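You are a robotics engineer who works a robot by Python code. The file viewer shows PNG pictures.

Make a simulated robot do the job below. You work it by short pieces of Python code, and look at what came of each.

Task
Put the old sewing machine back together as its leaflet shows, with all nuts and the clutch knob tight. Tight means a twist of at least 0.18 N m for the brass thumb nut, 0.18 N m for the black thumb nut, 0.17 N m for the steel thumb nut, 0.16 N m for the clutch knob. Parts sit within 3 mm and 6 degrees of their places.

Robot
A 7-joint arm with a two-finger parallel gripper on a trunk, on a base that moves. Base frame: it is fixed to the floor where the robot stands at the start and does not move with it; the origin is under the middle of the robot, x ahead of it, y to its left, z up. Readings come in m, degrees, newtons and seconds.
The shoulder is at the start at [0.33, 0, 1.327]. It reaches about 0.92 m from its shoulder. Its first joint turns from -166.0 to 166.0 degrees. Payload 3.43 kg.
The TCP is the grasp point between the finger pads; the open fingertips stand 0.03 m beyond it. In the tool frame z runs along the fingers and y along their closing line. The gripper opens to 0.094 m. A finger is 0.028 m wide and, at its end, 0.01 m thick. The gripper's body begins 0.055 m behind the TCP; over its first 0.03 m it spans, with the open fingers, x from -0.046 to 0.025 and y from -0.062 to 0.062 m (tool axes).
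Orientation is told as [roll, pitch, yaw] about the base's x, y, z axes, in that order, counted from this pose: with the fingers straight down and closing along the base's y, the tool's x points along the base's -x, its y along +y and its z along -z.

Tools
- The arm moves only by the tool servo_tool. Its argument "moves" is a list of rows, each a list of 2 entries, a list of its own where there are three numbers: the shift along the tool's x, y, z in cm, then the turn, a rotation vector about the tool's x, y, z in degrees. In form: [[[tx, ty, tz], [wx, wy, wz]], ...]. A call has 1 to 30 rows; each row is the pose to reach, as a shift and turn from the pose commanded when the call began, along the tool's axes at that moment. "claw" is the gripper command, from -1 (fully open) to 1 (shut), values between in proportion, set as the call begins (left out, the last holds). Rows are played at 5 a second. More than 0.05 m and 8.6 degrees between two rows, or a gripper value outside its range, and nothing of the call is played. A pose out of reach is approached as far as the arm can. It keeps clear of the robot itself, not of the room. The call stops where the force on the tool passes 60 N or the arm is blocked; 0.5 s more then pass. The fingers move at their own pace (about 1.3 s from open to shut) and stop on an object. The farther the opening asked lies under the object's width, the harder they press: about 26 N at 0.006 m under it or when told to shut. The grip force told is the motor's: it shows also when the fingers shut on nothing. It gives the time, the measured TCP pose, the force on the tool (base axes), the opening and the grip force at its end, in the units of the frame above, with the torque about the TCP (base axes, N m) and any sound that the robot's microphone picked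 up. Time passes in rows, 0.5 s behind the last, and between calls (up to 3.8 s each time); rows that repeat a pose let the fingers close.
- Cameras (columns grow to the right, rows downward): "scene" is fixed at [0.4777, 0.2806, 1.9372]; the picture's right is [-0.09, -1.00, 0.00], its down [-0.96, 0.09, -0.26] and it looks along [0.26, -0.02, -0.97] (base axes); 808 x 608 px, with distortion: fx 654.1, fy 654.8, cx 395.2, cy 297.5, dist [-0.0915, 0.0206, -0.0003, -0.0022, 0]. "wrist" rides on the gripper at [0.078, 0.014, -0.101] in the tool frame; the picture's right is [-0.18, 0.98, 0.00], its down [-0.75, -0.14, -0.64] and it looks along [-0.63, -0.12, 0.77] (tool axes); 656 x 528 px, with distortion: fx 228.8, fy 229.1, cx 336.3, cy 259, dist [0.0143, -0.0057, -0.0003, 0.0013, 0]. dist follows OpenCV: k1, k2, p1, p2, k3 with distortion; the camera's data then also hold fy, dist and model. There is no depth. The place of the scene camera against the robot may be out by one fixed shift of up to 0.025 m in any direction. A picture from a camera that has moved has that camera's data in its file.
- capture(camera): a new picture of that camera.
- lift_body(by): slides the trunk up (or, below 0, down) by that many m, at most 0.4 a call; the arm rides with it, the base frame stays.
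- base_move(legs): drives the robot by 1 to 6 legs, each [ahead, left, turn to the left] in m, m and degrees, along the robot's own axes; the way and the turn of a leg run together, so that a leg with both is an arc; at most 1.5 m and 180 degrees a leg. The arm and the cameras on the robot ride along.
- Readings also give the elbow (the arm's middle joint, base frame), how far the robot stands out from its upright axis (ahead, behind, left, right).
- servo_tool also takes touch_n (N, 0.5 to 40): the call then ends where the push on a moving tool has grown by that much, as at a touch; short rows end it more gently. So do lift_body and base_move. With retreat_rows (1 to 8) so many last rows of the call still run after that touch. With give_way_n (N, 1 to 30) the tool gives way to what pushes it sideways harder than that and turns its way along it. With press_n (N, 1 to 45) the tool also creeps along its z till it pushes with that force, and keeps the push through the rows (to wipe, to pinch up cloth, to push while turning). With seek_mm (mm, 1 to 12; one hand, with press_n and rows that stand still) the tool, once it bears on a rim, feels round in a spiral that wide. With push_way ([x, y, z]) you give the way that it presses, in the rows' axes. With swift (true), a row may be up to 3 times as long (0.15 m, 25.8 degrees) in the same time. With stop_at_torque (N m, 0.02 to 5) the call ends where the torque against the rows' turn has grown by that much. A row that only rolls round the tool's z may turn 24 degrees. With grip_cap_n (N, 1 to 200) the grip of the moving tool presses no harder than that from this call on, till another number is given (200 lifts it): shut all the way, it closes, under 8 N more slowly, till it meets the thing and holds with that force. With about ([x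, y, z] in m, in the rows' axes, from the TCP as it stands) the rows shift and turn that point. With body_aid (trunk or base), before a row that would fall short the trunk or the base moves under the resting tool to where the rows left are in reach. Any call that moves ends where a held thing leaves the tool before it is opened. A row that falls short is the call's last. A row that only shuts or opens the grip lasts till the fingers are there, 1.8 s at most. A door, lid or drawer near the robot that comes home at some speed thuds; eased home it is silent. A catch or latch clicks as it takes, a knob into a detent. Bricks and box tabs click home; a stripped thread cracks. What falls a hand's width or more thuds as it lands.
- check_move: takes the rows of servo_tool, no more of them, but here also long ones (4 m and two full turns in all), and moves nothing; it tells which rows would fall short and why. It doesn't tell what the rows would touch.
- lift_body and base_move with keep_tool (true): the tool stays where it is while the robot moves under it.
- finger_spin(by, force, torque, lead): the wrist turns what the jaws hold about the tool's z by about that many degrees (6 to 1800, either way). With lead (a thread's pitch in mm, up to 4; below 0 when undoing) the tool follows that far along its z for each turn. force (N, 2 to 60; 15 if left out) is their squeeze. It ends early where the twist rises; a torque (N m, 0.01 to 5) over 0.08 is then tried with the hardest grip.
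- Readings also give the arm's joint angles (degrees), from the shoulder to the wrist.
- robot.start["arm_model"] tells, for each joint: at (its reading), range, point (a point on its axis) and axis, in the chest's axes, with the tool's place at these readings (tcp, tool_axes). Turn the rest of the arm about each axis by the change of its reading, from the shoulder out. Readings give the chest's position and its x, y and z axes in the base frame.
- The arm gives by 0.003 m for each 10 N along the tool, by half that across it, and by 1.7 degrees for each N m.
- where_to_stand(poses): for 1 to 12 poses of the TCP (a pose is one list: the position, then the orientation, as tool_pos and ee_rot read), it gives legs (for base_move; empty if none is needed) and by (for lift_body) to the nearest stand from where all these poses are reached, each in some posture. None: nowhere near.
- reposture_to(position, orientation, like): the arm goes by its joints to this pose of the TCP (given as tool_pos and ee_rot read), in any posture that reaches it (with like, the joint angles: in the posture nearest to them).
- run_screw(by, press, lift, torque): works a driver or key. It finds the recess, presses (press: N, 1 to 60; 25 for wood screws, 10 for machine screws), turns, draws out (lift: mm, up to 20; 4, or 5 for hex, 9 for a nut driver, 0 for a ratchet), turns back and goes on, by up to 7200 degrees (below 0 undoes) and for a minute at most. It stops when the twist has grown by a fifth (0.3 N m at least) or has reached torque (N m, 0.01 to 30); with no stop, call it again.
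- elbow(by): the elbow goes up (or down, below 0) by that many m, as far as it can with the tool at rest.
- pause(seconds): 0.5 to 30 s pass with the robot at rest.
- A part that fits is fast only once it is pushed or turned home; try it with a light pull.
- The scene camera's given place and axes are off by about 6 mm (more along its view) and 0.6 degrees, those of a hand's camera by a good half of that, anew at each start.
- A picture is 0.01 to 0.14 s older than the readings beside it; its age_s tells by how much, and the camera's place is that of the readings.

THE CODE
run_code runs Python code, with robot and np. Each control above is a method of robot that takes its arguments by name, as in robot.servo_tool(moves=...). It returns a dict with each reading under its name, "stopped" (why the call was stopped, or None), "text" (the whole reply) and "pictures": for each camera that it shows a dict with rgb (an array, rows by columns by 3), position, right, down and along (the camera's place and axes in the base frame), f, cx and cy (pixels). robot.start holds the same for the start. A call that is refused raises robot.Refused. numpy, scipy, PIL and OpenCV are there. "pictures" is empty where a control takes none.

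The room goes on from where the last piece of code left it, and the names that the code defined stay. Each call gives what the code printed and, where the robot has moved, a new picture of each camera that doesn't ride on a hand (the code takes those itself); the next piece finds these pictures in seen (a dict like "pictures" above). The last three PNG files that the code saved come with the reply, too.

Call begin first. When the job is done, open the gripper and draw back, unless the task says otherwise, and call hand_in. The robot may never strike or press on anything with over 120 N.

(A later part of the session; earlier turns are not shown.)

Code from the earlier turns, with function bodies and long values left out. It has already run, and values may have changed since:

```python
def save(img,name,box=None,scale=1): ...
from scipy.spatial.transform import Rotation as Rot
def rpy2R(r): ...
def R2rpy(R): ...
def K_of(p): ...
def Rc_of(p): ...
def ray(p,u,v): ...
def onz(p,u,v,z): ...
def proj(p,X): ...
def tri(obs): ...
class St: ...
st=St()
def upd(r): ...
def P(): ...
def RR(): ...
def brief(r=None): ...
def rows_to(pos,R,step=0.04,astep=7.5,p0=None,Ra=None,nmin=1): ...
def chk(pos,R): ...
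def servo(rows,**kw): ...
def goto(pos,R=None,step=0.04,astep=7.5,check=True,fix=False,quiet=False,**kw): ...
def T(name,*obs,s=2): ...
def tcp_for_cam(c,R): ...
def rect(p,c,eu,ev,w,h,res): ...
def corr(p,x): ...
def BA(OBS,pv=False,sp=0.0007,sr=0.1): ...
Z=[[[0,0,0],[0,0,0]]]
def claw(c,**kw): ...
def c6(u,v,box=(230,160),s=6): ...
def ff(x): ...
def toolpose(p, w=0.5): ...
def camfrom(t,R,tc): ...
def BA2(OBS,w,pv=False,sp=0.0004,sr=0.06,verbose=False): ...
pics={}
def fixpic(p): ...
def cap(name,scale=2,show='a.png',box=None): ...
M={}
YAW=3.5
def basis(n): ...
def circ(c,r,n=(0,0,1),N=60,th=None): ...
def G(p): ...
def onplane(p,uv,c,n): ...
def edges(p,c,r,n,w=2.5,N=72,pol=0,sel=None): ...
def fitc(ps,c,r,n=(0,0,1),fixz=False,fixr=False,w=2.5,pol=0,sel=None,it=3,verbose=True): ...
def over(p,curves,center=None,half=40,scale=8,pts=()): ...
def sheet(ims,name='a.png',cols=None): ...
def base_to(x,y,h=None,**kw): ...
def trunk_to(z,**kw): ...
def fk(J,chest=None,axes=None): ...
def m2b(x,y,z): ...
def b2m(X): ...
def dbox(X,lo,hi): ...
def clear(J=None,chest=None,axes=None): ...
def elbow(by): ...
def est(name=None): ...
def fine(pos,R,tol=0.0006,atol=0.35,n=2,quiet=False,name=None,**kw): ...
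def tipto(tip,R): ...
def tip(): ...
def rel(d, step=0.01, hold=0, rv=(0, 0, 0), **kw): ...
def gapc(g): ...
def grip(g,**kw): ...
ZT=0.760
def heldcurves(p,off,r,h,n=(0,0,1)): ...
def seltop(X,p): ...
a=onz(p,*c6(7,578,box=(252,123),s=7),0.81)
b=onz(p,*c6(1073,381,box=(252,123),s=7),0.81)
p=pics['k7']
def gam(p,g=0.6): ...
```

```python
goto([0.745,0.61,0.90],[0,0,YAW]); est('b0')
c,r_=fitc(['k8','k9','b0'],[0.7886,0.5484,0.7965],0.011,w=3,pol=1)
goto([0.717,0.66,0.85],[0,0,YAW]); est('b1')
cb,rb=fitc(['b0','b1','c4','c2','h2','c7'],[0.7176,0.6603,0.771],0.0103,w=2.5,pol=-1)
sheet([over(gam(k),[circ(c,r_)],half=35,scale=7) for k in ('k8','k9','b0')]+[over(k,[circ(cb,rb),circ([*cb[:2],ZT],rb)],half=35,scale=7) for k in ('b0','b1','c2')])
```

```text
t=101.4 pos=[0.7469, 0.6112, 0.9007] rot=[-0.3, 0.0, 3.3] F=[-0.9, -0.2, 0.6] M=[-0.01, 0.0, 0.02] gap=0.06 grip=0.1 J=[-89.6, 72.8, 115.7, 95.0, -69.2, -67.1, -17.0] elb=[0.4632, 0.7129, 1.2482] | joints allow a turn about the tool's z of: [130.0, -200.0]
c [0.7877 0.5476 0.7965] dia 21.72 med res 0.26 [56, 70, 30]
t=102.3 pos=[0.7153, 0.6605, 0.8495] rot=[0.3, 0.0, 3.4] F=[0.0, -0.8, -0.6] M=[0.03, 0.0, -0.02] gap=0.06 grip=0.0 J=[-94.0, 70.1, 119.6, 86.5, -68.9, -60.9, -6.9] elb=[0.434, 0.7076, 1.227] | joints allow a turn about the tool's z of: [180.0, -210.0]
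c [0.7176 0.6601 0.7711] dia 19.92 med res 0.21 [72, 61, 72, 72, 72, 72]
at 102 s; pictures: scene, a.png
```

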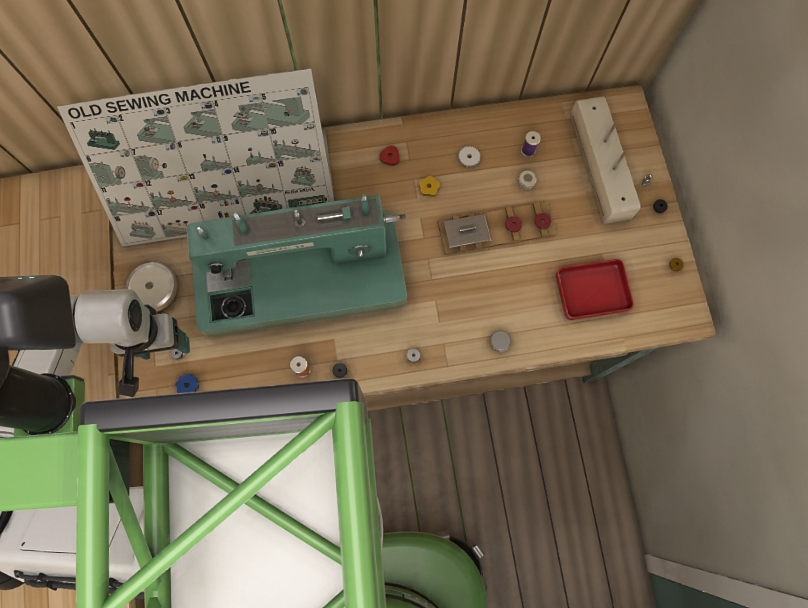

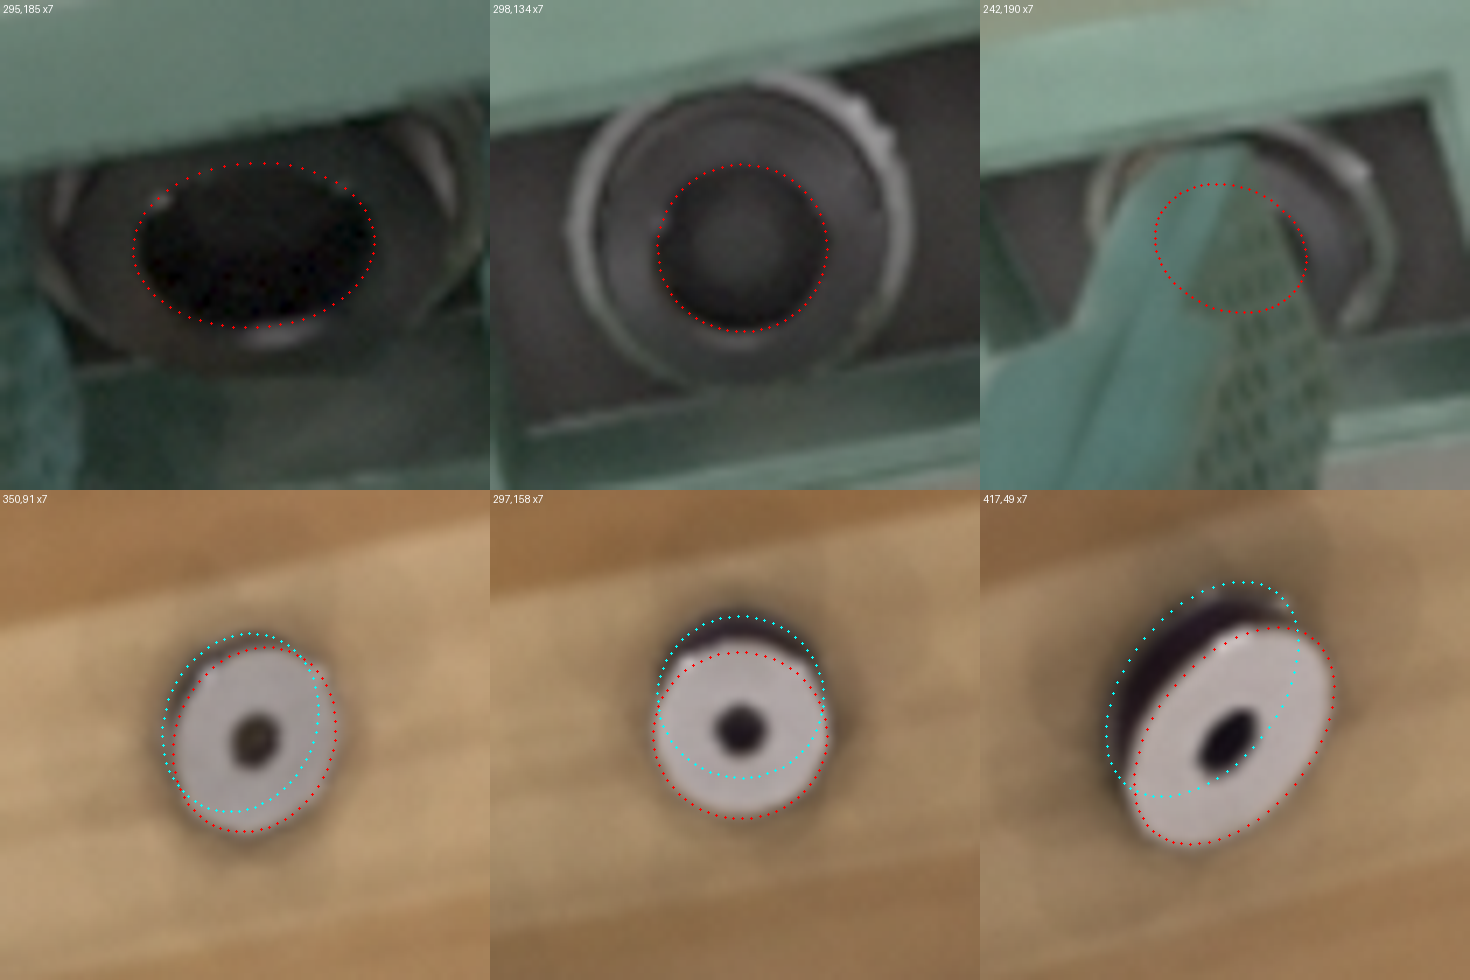

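```python
R14=rpy2R([0,-14,YAW])
grip(0.036)
fine(tipto([0.7172,0.6601,0.785],R14),R14,n=1,name='b2')
p=pics['b2']; c,_=fitc(['b2'],[0.7172,0.6601,0.7712],0.003,fixz=True,w=3,pol=1)
tp=p['tcp']+0.03*p['R'][:,2]; d=np.array([c[0],c[1],ZT+0.0065])-tp; print(d)
rel(d,step=0.004,touch_n=3,hold=1)
est('b3'); p=pics['b3']; print(p['tcp']+0.03*p['R'][:,2]); c,_=fitc(['b3'],[0.7172,0.6601,0.7712],0.003,fixz=True,w=3,pol=1)
sheet([over(k,[circ(c,0.003,N=12)],half=50,scale=7) for k in ('b2','b3')])
```

```text
t=103.0 pos=[0.7154, 0.6608, 0.8491] rot=[0.3, 0.0, 3.4] F=[-0.5, -0.1, 0.2] M=[-0.01, -0.02, -0.01] gap=0.036 grip=0.0 J=[-93.9, 70.1, 119.6, 86.5, -68.9, -60.9, -6.9] elb=[0.434, 0.7076, 1.227] | mean force: [0.0, 0.0, -0.55] | joints allow a turn about the tool's z of: [180.0, -210.0]
fine: err mm [-0.59  0.3  -0.36] deg [ 0.01 -0.21  0.25] J [-103.3, 64.7, 122.4, 88.1, -60.4, -45.9, -4.5] F [1.0, 0.1, 0.2] {'mach': 0.12, 'bed': 0.104, 'leaf': 0.248, 'back': 0.428, 'right': 0.662, 'table': 0.129}
c [0.7174 0.6602 0.7712] dia 5.45 med res 0.08 [72]
[ 0.0007 -0.0003 -0.0182]
t=105.9 pos=[0.7089, 0.6589, 0.7952] rot=[0.0, -14.2, 3.7] F=[0.3, 0.1, -0.7] M=[0.03, 0.02, 0.02] gap=0.036 grip=0.1 J=[-102.7, 62.8, 122.9, 84.9, -60.2, -44.4, -3.0] elb=[0.3875, 0.6814, 1.181] | joints allow a turn about the tool's z of: [190.0, -220.0]
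[0.7167 0.66   0.7659]
c [0.7163 0.6598 0.7712] dia 5.41 med res 0.07 [72]
at 106 s; pictures: scene, a.png
```

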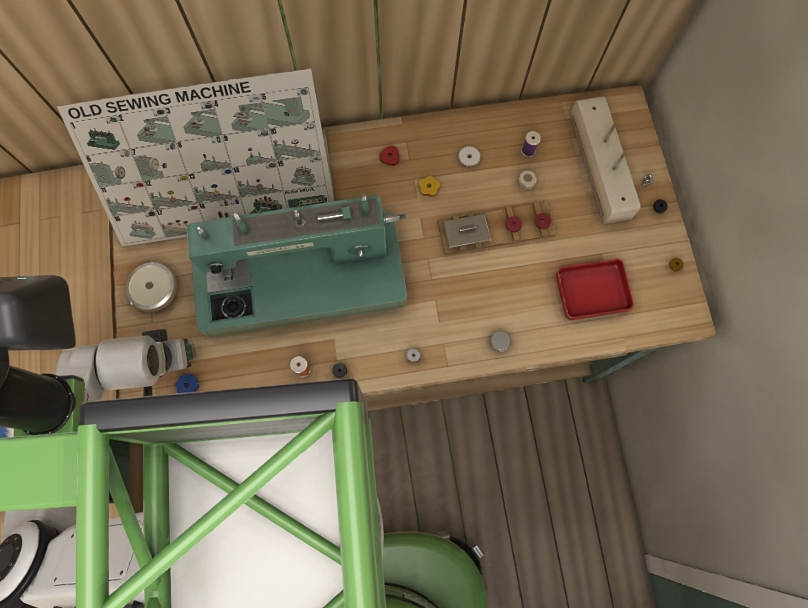

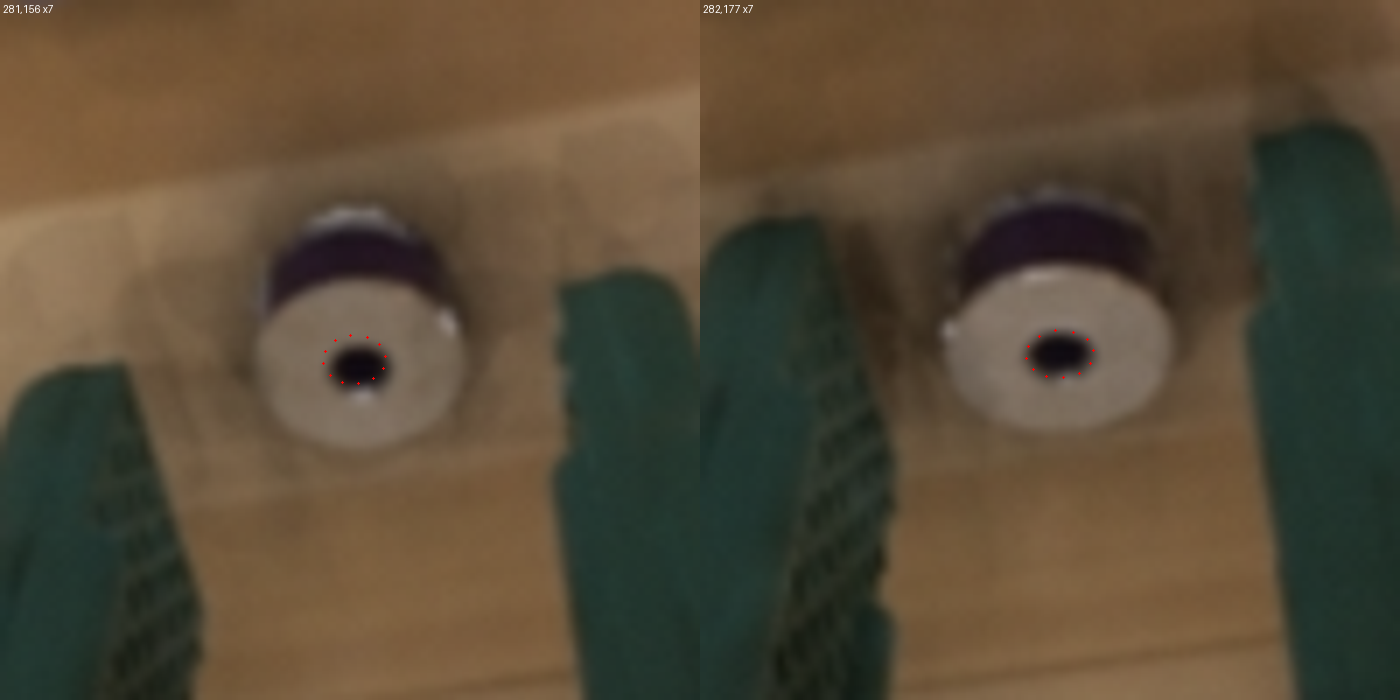

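```python
r=servo(Z,claw=1,grip_cap_n=18); brief(r)
est('b4'); p=pics['b4']; print(p['tcp']+0.03*p['R'][:,2]); c,_=fitc(['b4'],[0.7168,0.66,0.7712],0.003,fixz=True,w=3,pol=1)
rel([0,0,0.08],step=0.02)
goto(tipto([0.78,0.548,0.85],R14),R14)
fine(tipto([0.788,0.548,0.828],R14),R14,n=1,name='b5',touch_n=4)
p=pics['b5']; tp=p['tcp']+0.03*p['R'][:,2]; print(tp)
cc,rr=fitc(['b5'],[0.788,0.548,0.7967],0.0109,fixz=True,w=3,pol=1)
ch,_=fitc(['b5'],tp+[0,0,0.005],0.003,fixz=True,w=3,pol=1)
sheet([over(gam('b5'),[circ(cc,rr),circ(ch,0.003,N=12)],half=70,scale=7)])
```

```text
t=107.8 pos=[0.7092, 0.6586, 0.7951] rot=[0.0, -14.0, 3.3] F=[-0.9, 0.7, 0.2] M=[0.02, 0.02, -0.01] gap=0.0197 grip=15.8 J=[-102.5, 62.9, 122.9, 84.8, -60.5, -44.4, -2.5] elb=[0.3897, 0.6809, 1.1824] | mean force: [0.02, -0.02, 0.11] | joints allow a turn about the tool's z of: [190.0, -220.0]
[0.7172 0.6598 0.7661]
c [0.7175 0.6599 0.7712] dia 5.42 med res 0.07 [72]
t=109.1 pos=[0.7094, 0.6602, 0.8742] rot=[0.0, -14.0, 3.3] F=[0.3, -0.1, -0.3] M=[-0.01, -0.04, 0.0] gap=0.0197 grip=15.4 J=[-104.8, 70.4, 119.6, 96.8, -62.7, -51.0, -7.4] elb=[0.3691, 0.7037, 1.2318] | joints allow a turn about the tool's z of: [100.0, -220.0]
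t=110.2 pos=[0.7733, 0.5468, 0.8799] rot=[0.1, -14.1, 3.3] F=[-1.1, -1.2, -0.2] M=[0.03, -0.01, 0.0] gap=0.0197 grip=15.1 J=[-92.2, 64.0, 115.2, 103.8, -50.8, -61.9, -27.9] elb=[0.4457, 0.6925, 1.1937] | joints allow a turn about the tool's z of: [90.0, -200.0]
fine: err mm [ 1.15 -0.94  0.2 ] deg [-0.38 -0.02 -0.01] J [-90.9, 61.8, 115.6, 99.4, -50.2, -59.8, -26.3] F [0.9, 0.0, 0.0] {'mach': 0.033, 'bed': 0.125, 'leaf': 0.175, 'back': 0.352, 'right': 0.661, 'table': 0.175}
[0.7892 0.5469 0.8282]
c [0.7893 0.5476 0.7967] dia 21.53 med res 0.22 [64]
c [0.7898 0.5471 0.8332] dia 5.65 med res 0.08 [72]
at 112 s; pictures: scene, a.png
```

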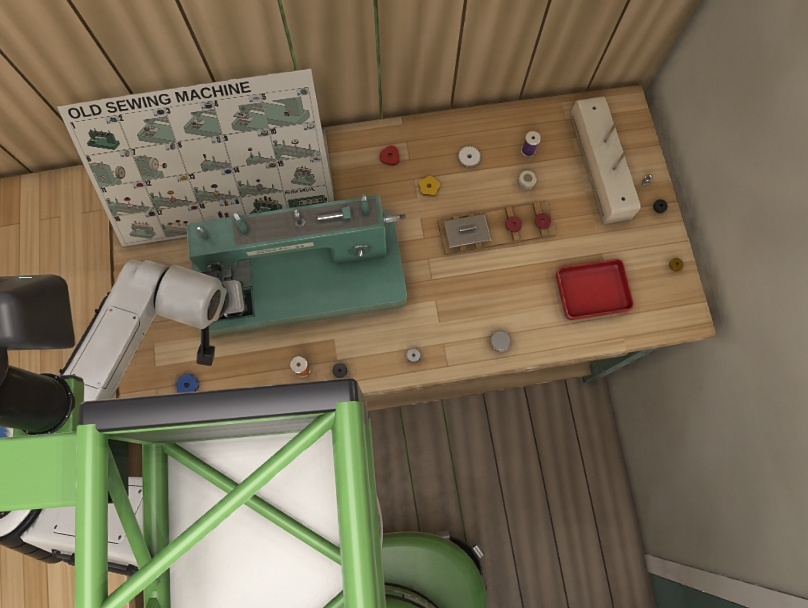

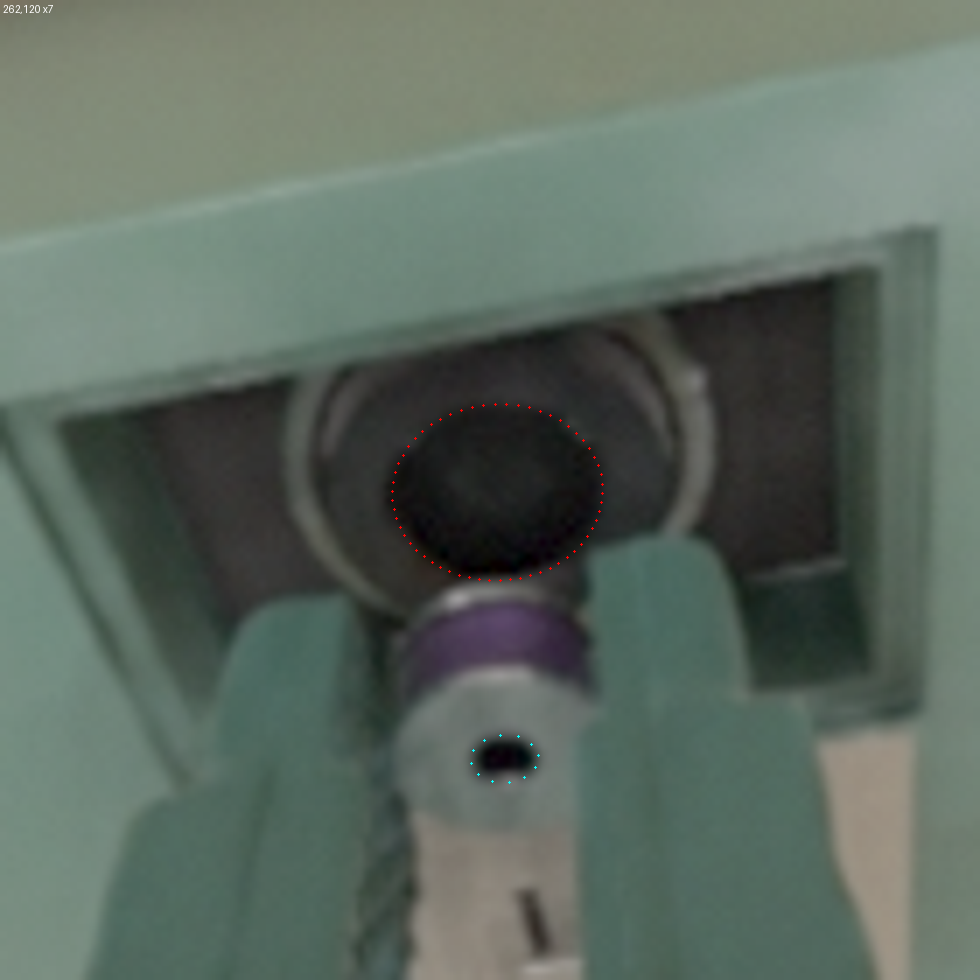

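```python
rel([-0.0005,0.0005,-0.018],step=0.005,touch_n=3,hold=1)
est('b6'); p=pics['b6']; tp=p['tcp']+0.03*p['R'][:,2]; print(tp)
r=rel([0,0,-0.014],step=0.001,touch_n=2.5)
est('b7'); p=pics['b7']; tp=p['tcp']+0.03*p['R'][:,2]; print(tp)
sheet([over(gam(k),[circ(cc,rr,N=16)],half=50,scale=7) for k in ('b6','b7')])
```

```text
t=113.7 pos=[0.7798, 0.5476, 0.839] rot=[-0.2, -14.1, 3.6] F=[-0.2, -0.6, -0.2] M=[-0.04, 0.02, 0.03] gap=0.0197 grip=15.5 J=[-90.3, 60.8, 117.1, 96.7, -49.5, -57.3, -26.0] elb=[0.4582, 0.6752, 1.1766] | joints allow a turn about the tool's z of: [110.0, -200.0]
[0.7877 0.548  0.8107]
t=116.7 pos=[0.7801, 0.5459, 0.8304] rot=[-0.2, -14.0, 3.6] F=[-1.3, -0.2, 1.2] M=[-0.01, 0.0, 0.02] gap=0.0197 grip=15.4 J=[-90.1, 60.0, 117.5, 95.3, -49.2, -56.5, -25.5] elb=[0.4607, 0.6743, 1.1719] STOP:stopped in row 12: the force on the tool changed by as much as was asked; the commanded pose now lies on the row's line, as far along as the tool got | joints allow a turn about the tool's z of: [120.0, -200.0] | stopped in row 12: the force on the tool changed by as much as was asked; the commanded pose now lies on the row's line, as far along as the tool got
[0.7875 0.5474 0.8013]
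at 117 s; pictures: scene, a.png
```

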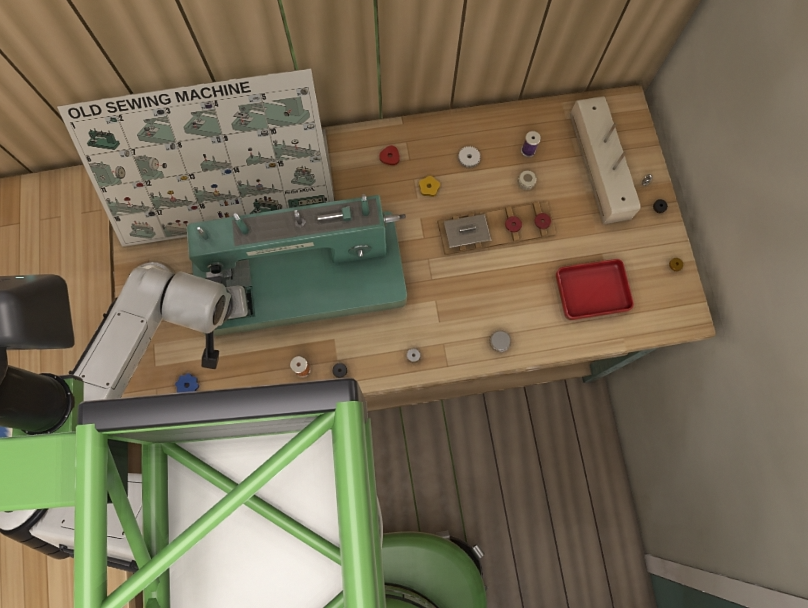

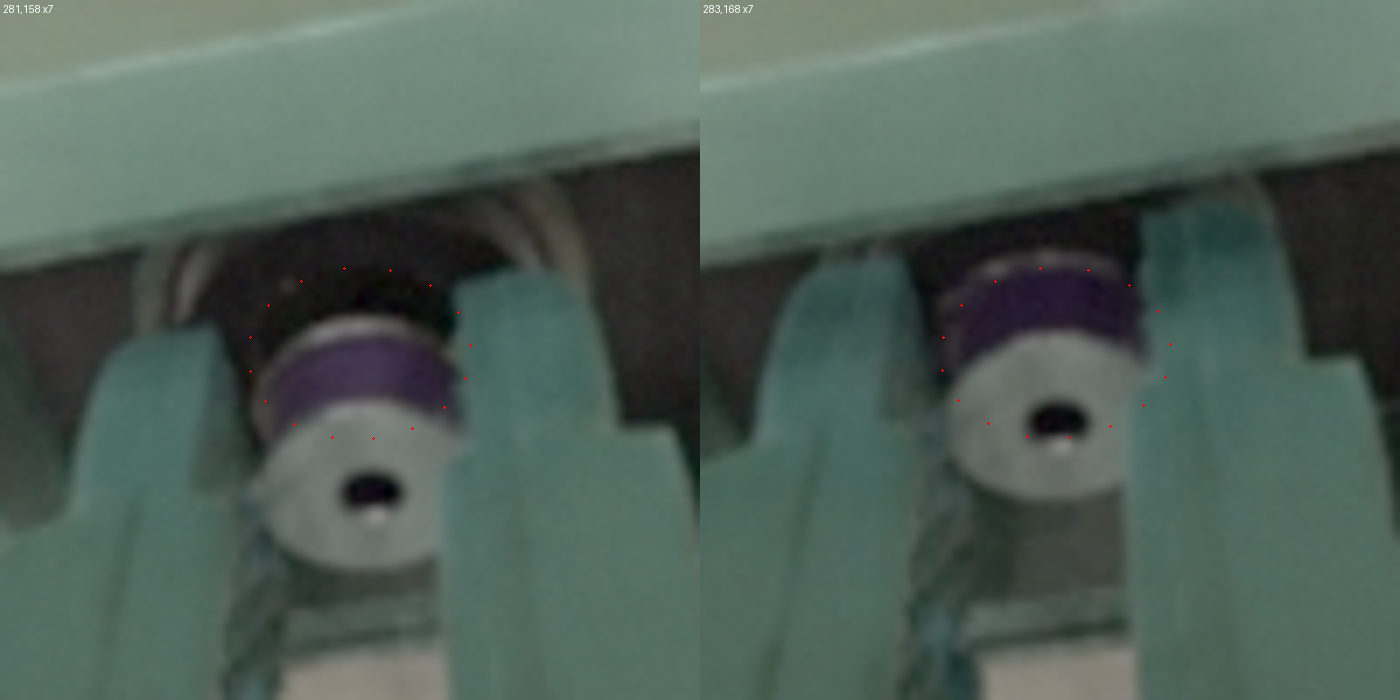

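```python
rel([0.0012,0.0004,0.003],hold=1)
est('b8'); p=pics['b8']; print(p['tcp']+0.03*p['R'][:,2])
r=rel([0,0,-0.009],step=0.001,touch_n=2.5)
est('b9'); p=pics['b9']; tp=p['tcp']+0.03*p['R'][:,2]; print(tp)
sheet([over(gam(k,0.5),[circ(cc,rr,N=4)],half=40,scale=9) for k in ('b8','b9')])
```

```text
t=117.1 pos=[0.7812, 0.5471, 0.8323] rot=[-0.2, -14.1, 3.6] F=[0.9, -0.2, 0.8] M=[-0.01, -0.03, -0.02] gap=0.0197 grip=15.7 J=[-90.0, 60.2, 117.2, 95.5, -49.3, -56.8, -25.6] elb=[0.4627, 0.6743, 1.1724] | joints allow a turn about the tool's z of: [120.0, -200.0]
[0.7888 0.5475 0.8037]
t=118.8 pos=[0.7801, 0.5482, 0.8312] rot=[-0.2, -14.0, 3.6] F=[-0.3, -0.3, 0.8] M=[0.01, 0.04, -0.01] gap=0.0197 grip=15.3 J=[-90.1, 60.0, 117.4, 95.2, -49.2, -56.5, -25.4] elb=[0.4601, 0.6753, 1.172] STOP:stopped in row 6: the force on the tool changed by as much as was asked; the commanded pose now lies on the row's line, as far along as the tool got | joints allow a turn about the tool's z of: [120.0, -200.0] | stopped in row 6: the force on the tool changed by as much as was asked; the commanded pose now lies on the row's line, as far along as the tool got
[0.7878 0.5484 0.8013]
at 119 s; pictures: scene, a.png
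```

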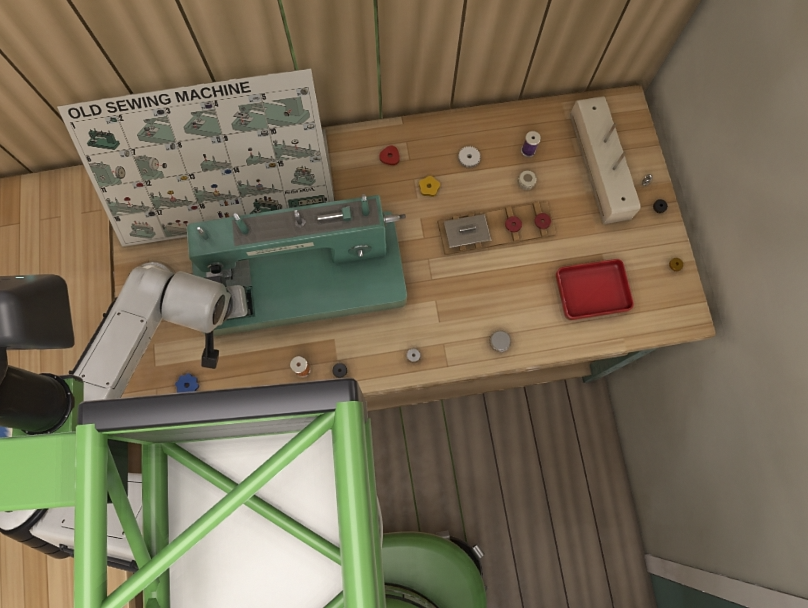

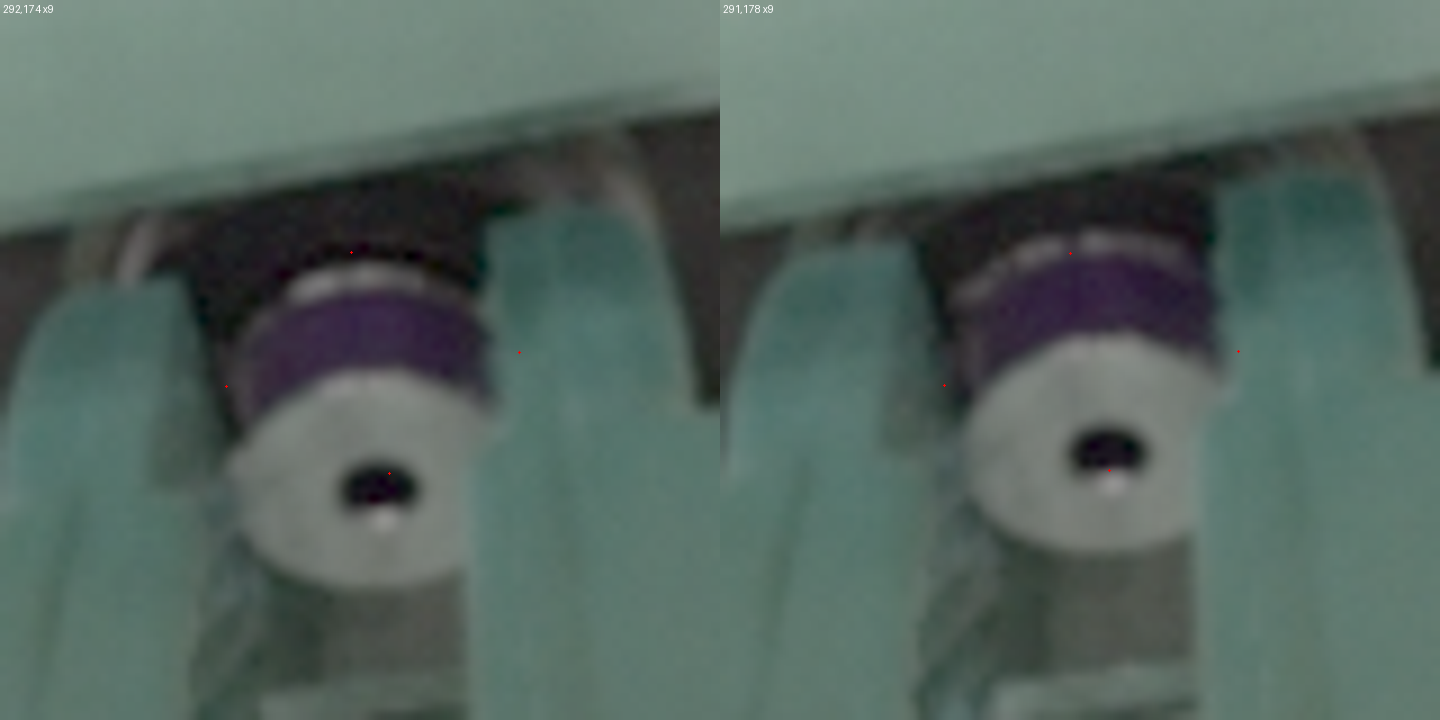

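```python
grip(0.027); est('b10')
rel([0,0,0.04],step=0.008)
goto(tipto([0.785,0.548,0.88],[0,-6,YAW]),[0,-6,YAW]); grip(0.06); est('b11')
c,r_=fitc(['b10','b11'],[0.788,0.548,0.801],0.003,w=4,pol=1)
sheet([over(gam(k),[circ(c,r_,N=12)],half=50,scale=7) for k in ('b10','b11')])
```

```text
t=119.8 pos=[0.7802, 0.5484, 0.8308] rot=[-0.2, -14.0, 3.6] F=[0.0, 1.0, 0.0] M=[-0.02, -0.01, 0.0] gap=0.0265 grip=0.0 J=[-90.0, 60.0, 117.4, 95.1, -49.3, -56.5, -25.3] elb=[0.4617, 0.6766, 1.1727] | mean force: [0.02, -0.13, 0.95] | joints allow a turn about the tool's z of: [120.0, -200.0]
t=121.2 pos=[0.7816, 0.5479, 0.8693] rot=[-0.2, -14.0, 3.6] F=[-0.5, 0.2, 0.0] M=[0.02, 0.02, 0.01] gap=0.0265 grip=0.1 J=[-91.0, 63.1, 115.1, 100.9, -51.1, -60.7, -27.0] elb=[0.4563, 0.6846, 1.189] | joints allow a turn about the tool's z of: [100.0, -200.0]
t=122.2 pos=[0.7815, 0.5483, 0.9091] rot=[0.2, -5.8, 3.5] F=[0.2, -0.4, 0.3] M=[-0.05, 0.01, -0.02] gap=0.0265 grip=0.1 J=[-86.4, 67.1, 110.9, 101.3, -59.8, -70.8, -27.0] elb=[0.4816, 0.6974, 1.2154] | joints allow a turn about the tool's z of: [110.0, -200.0]
t=123.1 pos=[0.7817, 0.5485, 0.9088] rot=[0.0, -5.6, 3.4] F=[0.7, 0.3, -0.2] M=[0.01, -0.02, -0.02] gap=0.0596 grip=0.0 J=[-86.4, 67.0, 110.9, 101.2, -59.8, -70.8, -26.9] elb=[0.4822, 0.6944, 1.2169] | mean force: [-0.05, 0.1, 0.07] | joints allow a turn about the tool's z of: [110.0, -200.0]
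c [0.7887 0.548  0.8018] dia 5.14 med res 0.09 [72, 72]
at 123 s; pictures: scene, a.png
```

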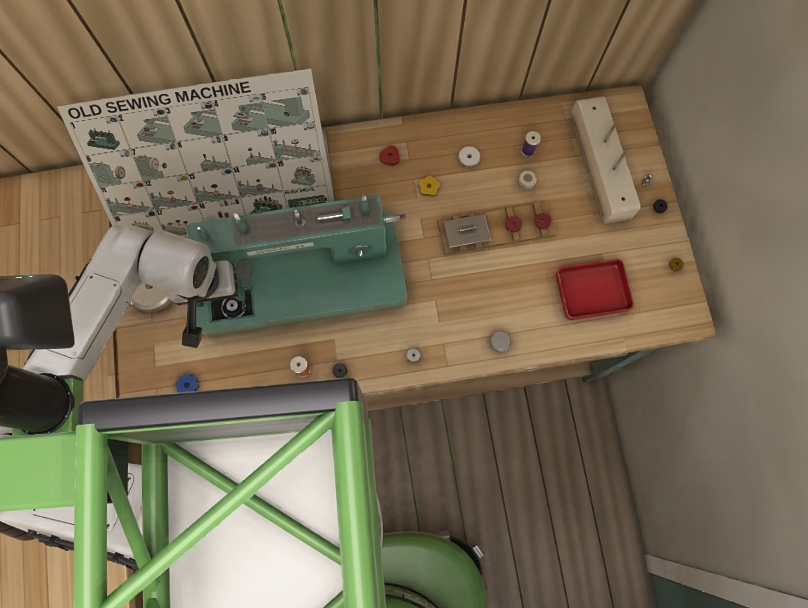

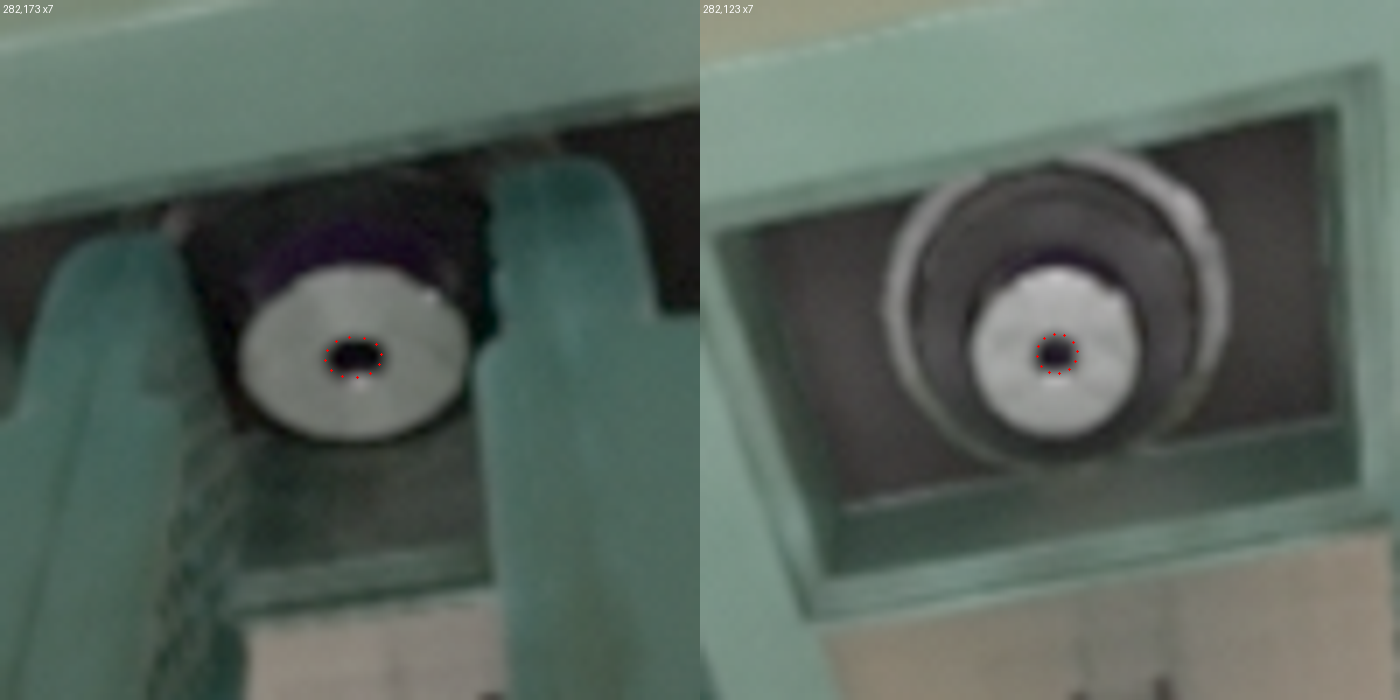

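```python
def sgoto(pos,R,seg=0.06,minc=0.02,**kw):
    if np.ndim(R)==1: R=rpy2R(R)
    pos=np.array(pos,float)
    c=robot.check_move(moves=rows_to(pos,R,step=0.1,astep=20))
    if 'every row is in reach' not in c['text']: raise RuntimeError('unreachable: '+c['text'])
    p0,Ra=P(),RR(); rv=Rot.from_matrix(Ra.T@R).as_rotvec()
    n=int(max(1,np.ceil(np.linalg.norm(pos-p0)/seg),np.ceil(np.linalg.norm(rv)/np.radians(30)))); last=clear()
    for i in range(1,n+1):
        r=goto(p0+(pos-p0)*i/n,Ra@Rot.from_rotvec(rv*i/n).as_matrix(),check=False,quiet=True,**kw)
        c=clear()
        if r['stopped']: raise RuntimeError('stopped')
        if i<n and any(c[k]<last[k] and 2*c[k]-last[k]<minc for k in c): brief(); raise RuntimeError('clearance '+str(c))
        last=c
    brief(); print(c); return r
goto([0.75,0.52,1.10],[0,0,YAW])
goto([0.76,0.38,1.12],[0,0,YAW])
base_to(0.14,0.04)
sgoto([0.90,0.10,0.90],[0,0,YAW]); est('p0')
sgoto([0.885,0.10,0.85],[0,-12,YAW]); est('p1')
save(pics['p0']['rgb'],'a.png',(200,20,440,260),5);save(pics['p1']['rgb'],'b.png',(200,60,440,300),5)
```

```text
t=124.6 pos=[0.7471, 0.5187, 1.1006] rot=[0.1, -0.2, 3.7] F=[0.3, 0.0, -0.2] M=[0.01, 0.01, -0.01] gap=0.0596 grip=0.1 J=[-85.9, 82.0, 95.7, 119.7, -80.0, -89.0, -37.9] elb=[0.4912, 0.7251, 1.3191] | joints allow a turn about the tool's z of: [10.0, -140.0]
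t=125.8 pos=[0.7616, 0.382, 1.1216] rot=[-0.2, -0.2, 3.2] F=[-0.7, 0.0, 0.1] M=[0.0, 0.03, -0.02] gap=0.0596 grip=0.1 J=[-65.0, 81.1, 92.3, 124.1, -81.3, -93.0, -62.2] elb=[0.6155, 0.679, 1.3119] | joints allow a turn about the tool's z of: [20.0, -110.0]
t=128.1 pos=[0.8042, 0.0612, 1.1214] rot=[-0.2, -0.1, 3.1] F=[-0.5, 0.1, 0.2] M=[-0.02, 0.04, 0.03] gap=0.0596 grip=0.0 J=[-65.1, 81.0, 92.3, 124.1, -81.3, -92.9, -62.1] elb=[0.6599, 0.3556, 1.3118]
[0.1396, 0.0392, -0.1] [0.4695, 0.041, 1.3748] [0.767, 0.45, 0.39, 0.337]
t=133.3 pos=[0.9004, 0.0993, 0.9012] rot=[0.0, 0.0, 3.5] F=[-0.2, 0.6, 0.5] M=[0.02, -0.05, 0.01] gap=0.0596 grip=0.1 J=[-60.0, 65.1, 106.3, 89.6, -64.3, -75.3, -40.3] elb=[0.6695, 0.3106, 1.2067] | joints allow a turn about the tool's z of: [220.0, -170.0]
{'mach': 0.053, 'bed': 0.204, 'leaf': 0.165, 'back': 0.193, 'right': 0.334, 'table': 0.22}
t=134.2 pos=[0.8854, 0.099, 0.849] rot=[-0.1, -11.9, 3.6] F=[0.7, -0.1, -0.4] M=[0.01, -0.01, 0.01] gap=0.0596 grip=0.0 J=[-66.2, 60.7, 113.2, 94.8, -48.3, -64.0, -46.9] elb=[0.6289, 0.3156, 1.1771] | joints allow a turn about the tool's z of: [250.0, -180.0]
{'mach': 0.019, 'bed': 0.158, 'leaf': 0.18, 'back': 0.247, 'right': 0.34, 'table': 0.166}
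at 134 s; pictures: scene, a.png, b.png
```

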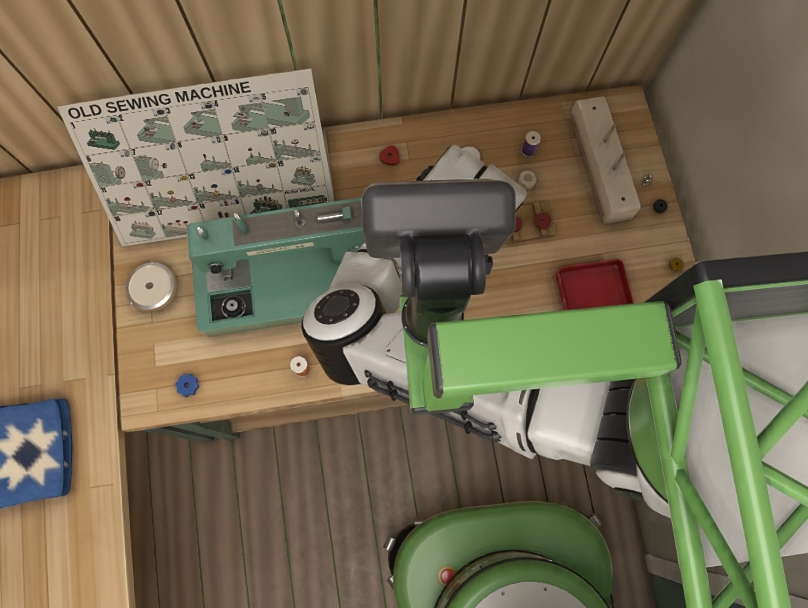

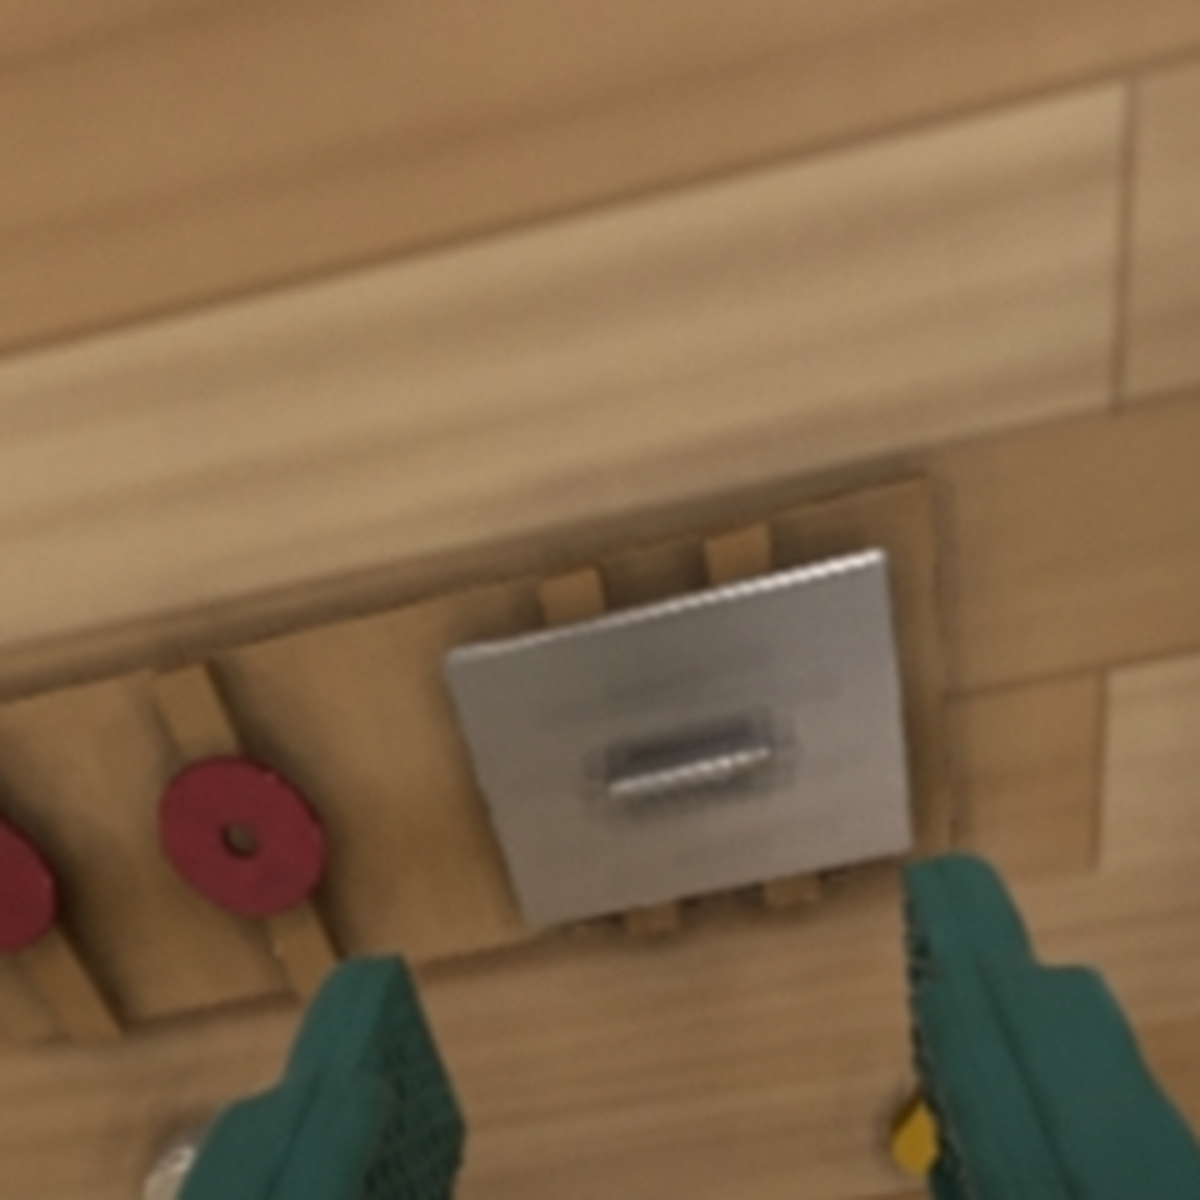

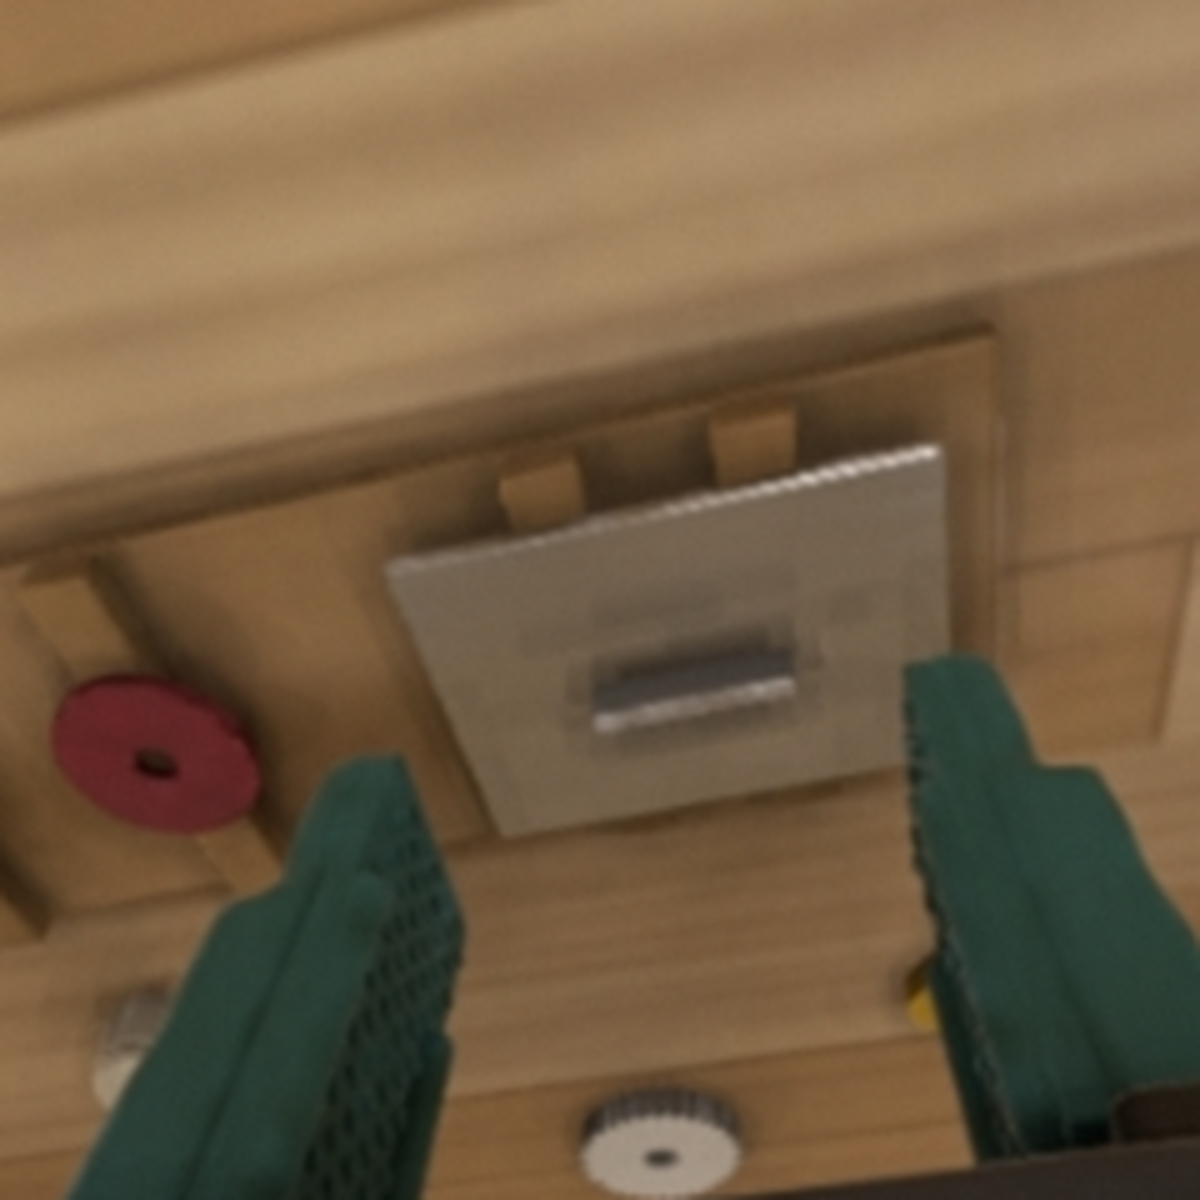

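```python
def U(k,u,v,box,s): 
    q=c6(u,v,box,s); return (k,(q[0]+.5)*2-.5,(q[1]+.5)*2-.5)
A=lambda u,v:U('p0',u,v,(200,20),5); B=lambda u,v:U('p1',u,v,(200,60),5)
PL=[T('NR',A(446,660),B(388,574),('r0',642,117)),T('NL',A(885,555),B(942,455),('r0',819,49)),T('FR',A(530,929),B(503,838),('r0',673,248)),T('FL',A(912,848),('r0',830,196))]
T('hR',A(610,791),B(594,722),('r0',707,172));T('hL',A(768,752),B(795,686),('r0',773,150))
T('hRb',A(606,752),B(592,675))
PL=np.array(PL); print(PL.mean(0),np.linalg.norm(PL[1]-PL[0]),np.linalg.norm(PL[2]-PL[0]),np.degrees(np.arctan2(-(PL[1]-PL[0])[0],(PL[1]-PL[0])[1])),np.degrees(np.arctan2(-(PL[3]-PL[2])[0],(PL[3]-PL[2])[1])))
BOX={'arm':([-.03,-.137,.75],[.03,.187,.95]),'posts':([-.008,-.115,.75],[.008,.165,1.02]),'shaft':([-.01,-.185,.9],[.01,-.13,.925]),'bed':([-.12,-.17,.75],[.06,.215,.81]),'leaf':([.12,-.05,.75],[.3,.39,1.03])}
def clear(J=None,chest=None,axes=None):
    pt,ax,tcp,Rt=fk(st.r['joint angles'] if J is None else J,chest,axes)
    S=[];rad=[]
    for a,b,r_ in ((pt[1],pt[3],0.07),(pt[3],pt[4],0.075),(pt[4],pt[5]-ax[5]*0.06,0.055),(pt[5],pt[6],0.055),(pt[5]-ax[5]*0.06,pt[5]+ax[5]*0.02,0.05)):
        for u in np.linspace(0,1,10): S.append(a+(b-a)*u); rad.append(r_)
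    S=np.array(S);rad=np.array(rad);Sm=b2m(S)
    o={'mach':min(np.min(dbox(Sm,*BOX[k])-rad) for k in BOX if k!='leaf'),'leaf':np.min(dbox(Sm,*BOX['leaf'])-rad),'back':np.min(0.283-Sm[:,0]-rad),'right':np.min(Sm[:,1]+0.74-rad),'table':np.min(S[:,2]-rad-0.76)}
    return {k:round(float(v),3) for k,v in o.items()}
print(clear())
```

```text
NR [0.879  0.0618 0.7774] [[-0.2, 0.1], [-0.1, -0.1], [0.2, -0.0]]
NL [0.8719 0.1401 0.7785] [[-0.3, 0.3], [0.4, -0.3], [0.1, -0.1]]
FR [0.9324 0.0659 0.7769] [[-0.1, -0.1], [0.3, 0.1], [-0.2, 0.0]]
FL [0.9247 0.146  0.7776] [[0.6, 0.2], [-0.6, -0.1]]
hR [0.9036 0.0878 0.7843] [[-0.4, 0.3], [0.4, -0.2], [0.1, -0.2]]
hL [0.9008 0.1184 0.7845] [[0.4, 1.1], [-0.3, -0.6], [-0.2, -0.8]]
hRb [0.897  0.0883 0.7818] [[-0.1, 0.0], [0.1, -0.0]]
[0.902  0.1035 0.7776] 0.07856747668804831 0.05354353093107721 5.190655494852655 5.470025247279301
{'mach': 0.066, 'leaf': 0.185, 'back': 0.235, 'right': 0.34, 'table': 0.166}
at 134 s; pictures: none, as the robot has not moved
```

```python
Rp=rpy2R([0,-16,5.2]); exp_=np.array([np.cos(np.radians(5.2)),np.sin(np.radians(5.2)),0])
pc=np.array([0.902,0.1033,0.7775])
grip(0.042)
fine(tipto(pc+0.007*exp_+[0,0,0.015],Rp),Rp,n=1,name='p2')
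r=rel([0,0,-0.014],step=0.001,touch_n=2)
est('p3'); p=pics['p3']; print(p['tcp']+0.03*p['R'][:,2])
def rectc(c,yaw,a,b,N=12):
    u=np.array([np.cos(np.radians(yaw)),np.sin(np.radians(yaw)),0]); v=np.cross([0,0,1],u); s=np.linspace(-1,1,N)[:,None]
    return np.vstack([c+u*a/2*s+v*b/2,c+u*a/2*s-v*b/2,c+u*a/2+v*b/2*s,c-u*a/2+v*b/2*s])
sheet([over(k,[rectc(pc,5.2,0.054,0.079)],half=85,scale=4) for k in ('p2','p3')])
```

```text
t=135.2 pos=[0.8858, 0.0992, 0.8486] rot=[-0.1, -11.9, 3.6] F=[0.2, 0.6, -0.4] M=[-0.02, 0.0, -0.01] gap=0.0417 grip=0.0 J=[-66.1, 60.6, 113.1, 94.6, -48.3, -64.0, -46.7] elb=[0.6304, 0.3181, 1.177] | mean force: [-0.31, -0.16, 0.06] | joints allow a turn about the tool's z of: [250.0, -180.0]
fine: err mm [ 0.67 -0.19 -0.98] deg [ 0.02  0.16 -0.04] J [-65.2, 57.9, 113.5, 90.1, -43.1, -59.2, -48.3] F [0.4, -1.2, 1.0] {'mach': 0.057, 'leaf': 0.182, 'back': 0.233, 'right': 0.34, 'table': 0.136}
t=139.7 pos=[0.9025, 0.1017, 0.8098] rot=[0.0, -15.9, 5.1] F=[-0.8, 0.9, 2.3] M=[0.04, 0.06, -0.05] gap=0.0414 grip=0.0 J=[-64.8, 56.8, 113.7, 88.0, -42.6, -58.0, -47.6] elb=[0.6293, 0.3004, 1.1584] STOP:stopped in row 14: the force on the tool changed by as much as was asked; the commanded pose now lies on the row's line, as far along as the tool got | joints allow a turn about the tool's z of: [260.0, -260.0] | stopped in row 14: the force on the tool changed by as much as was asked; the commanded pose now lies on the row's line, as far along as the tool got
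[0.9106 0.103  0.7808]
at 140 s; pictures: scene, a.png
```

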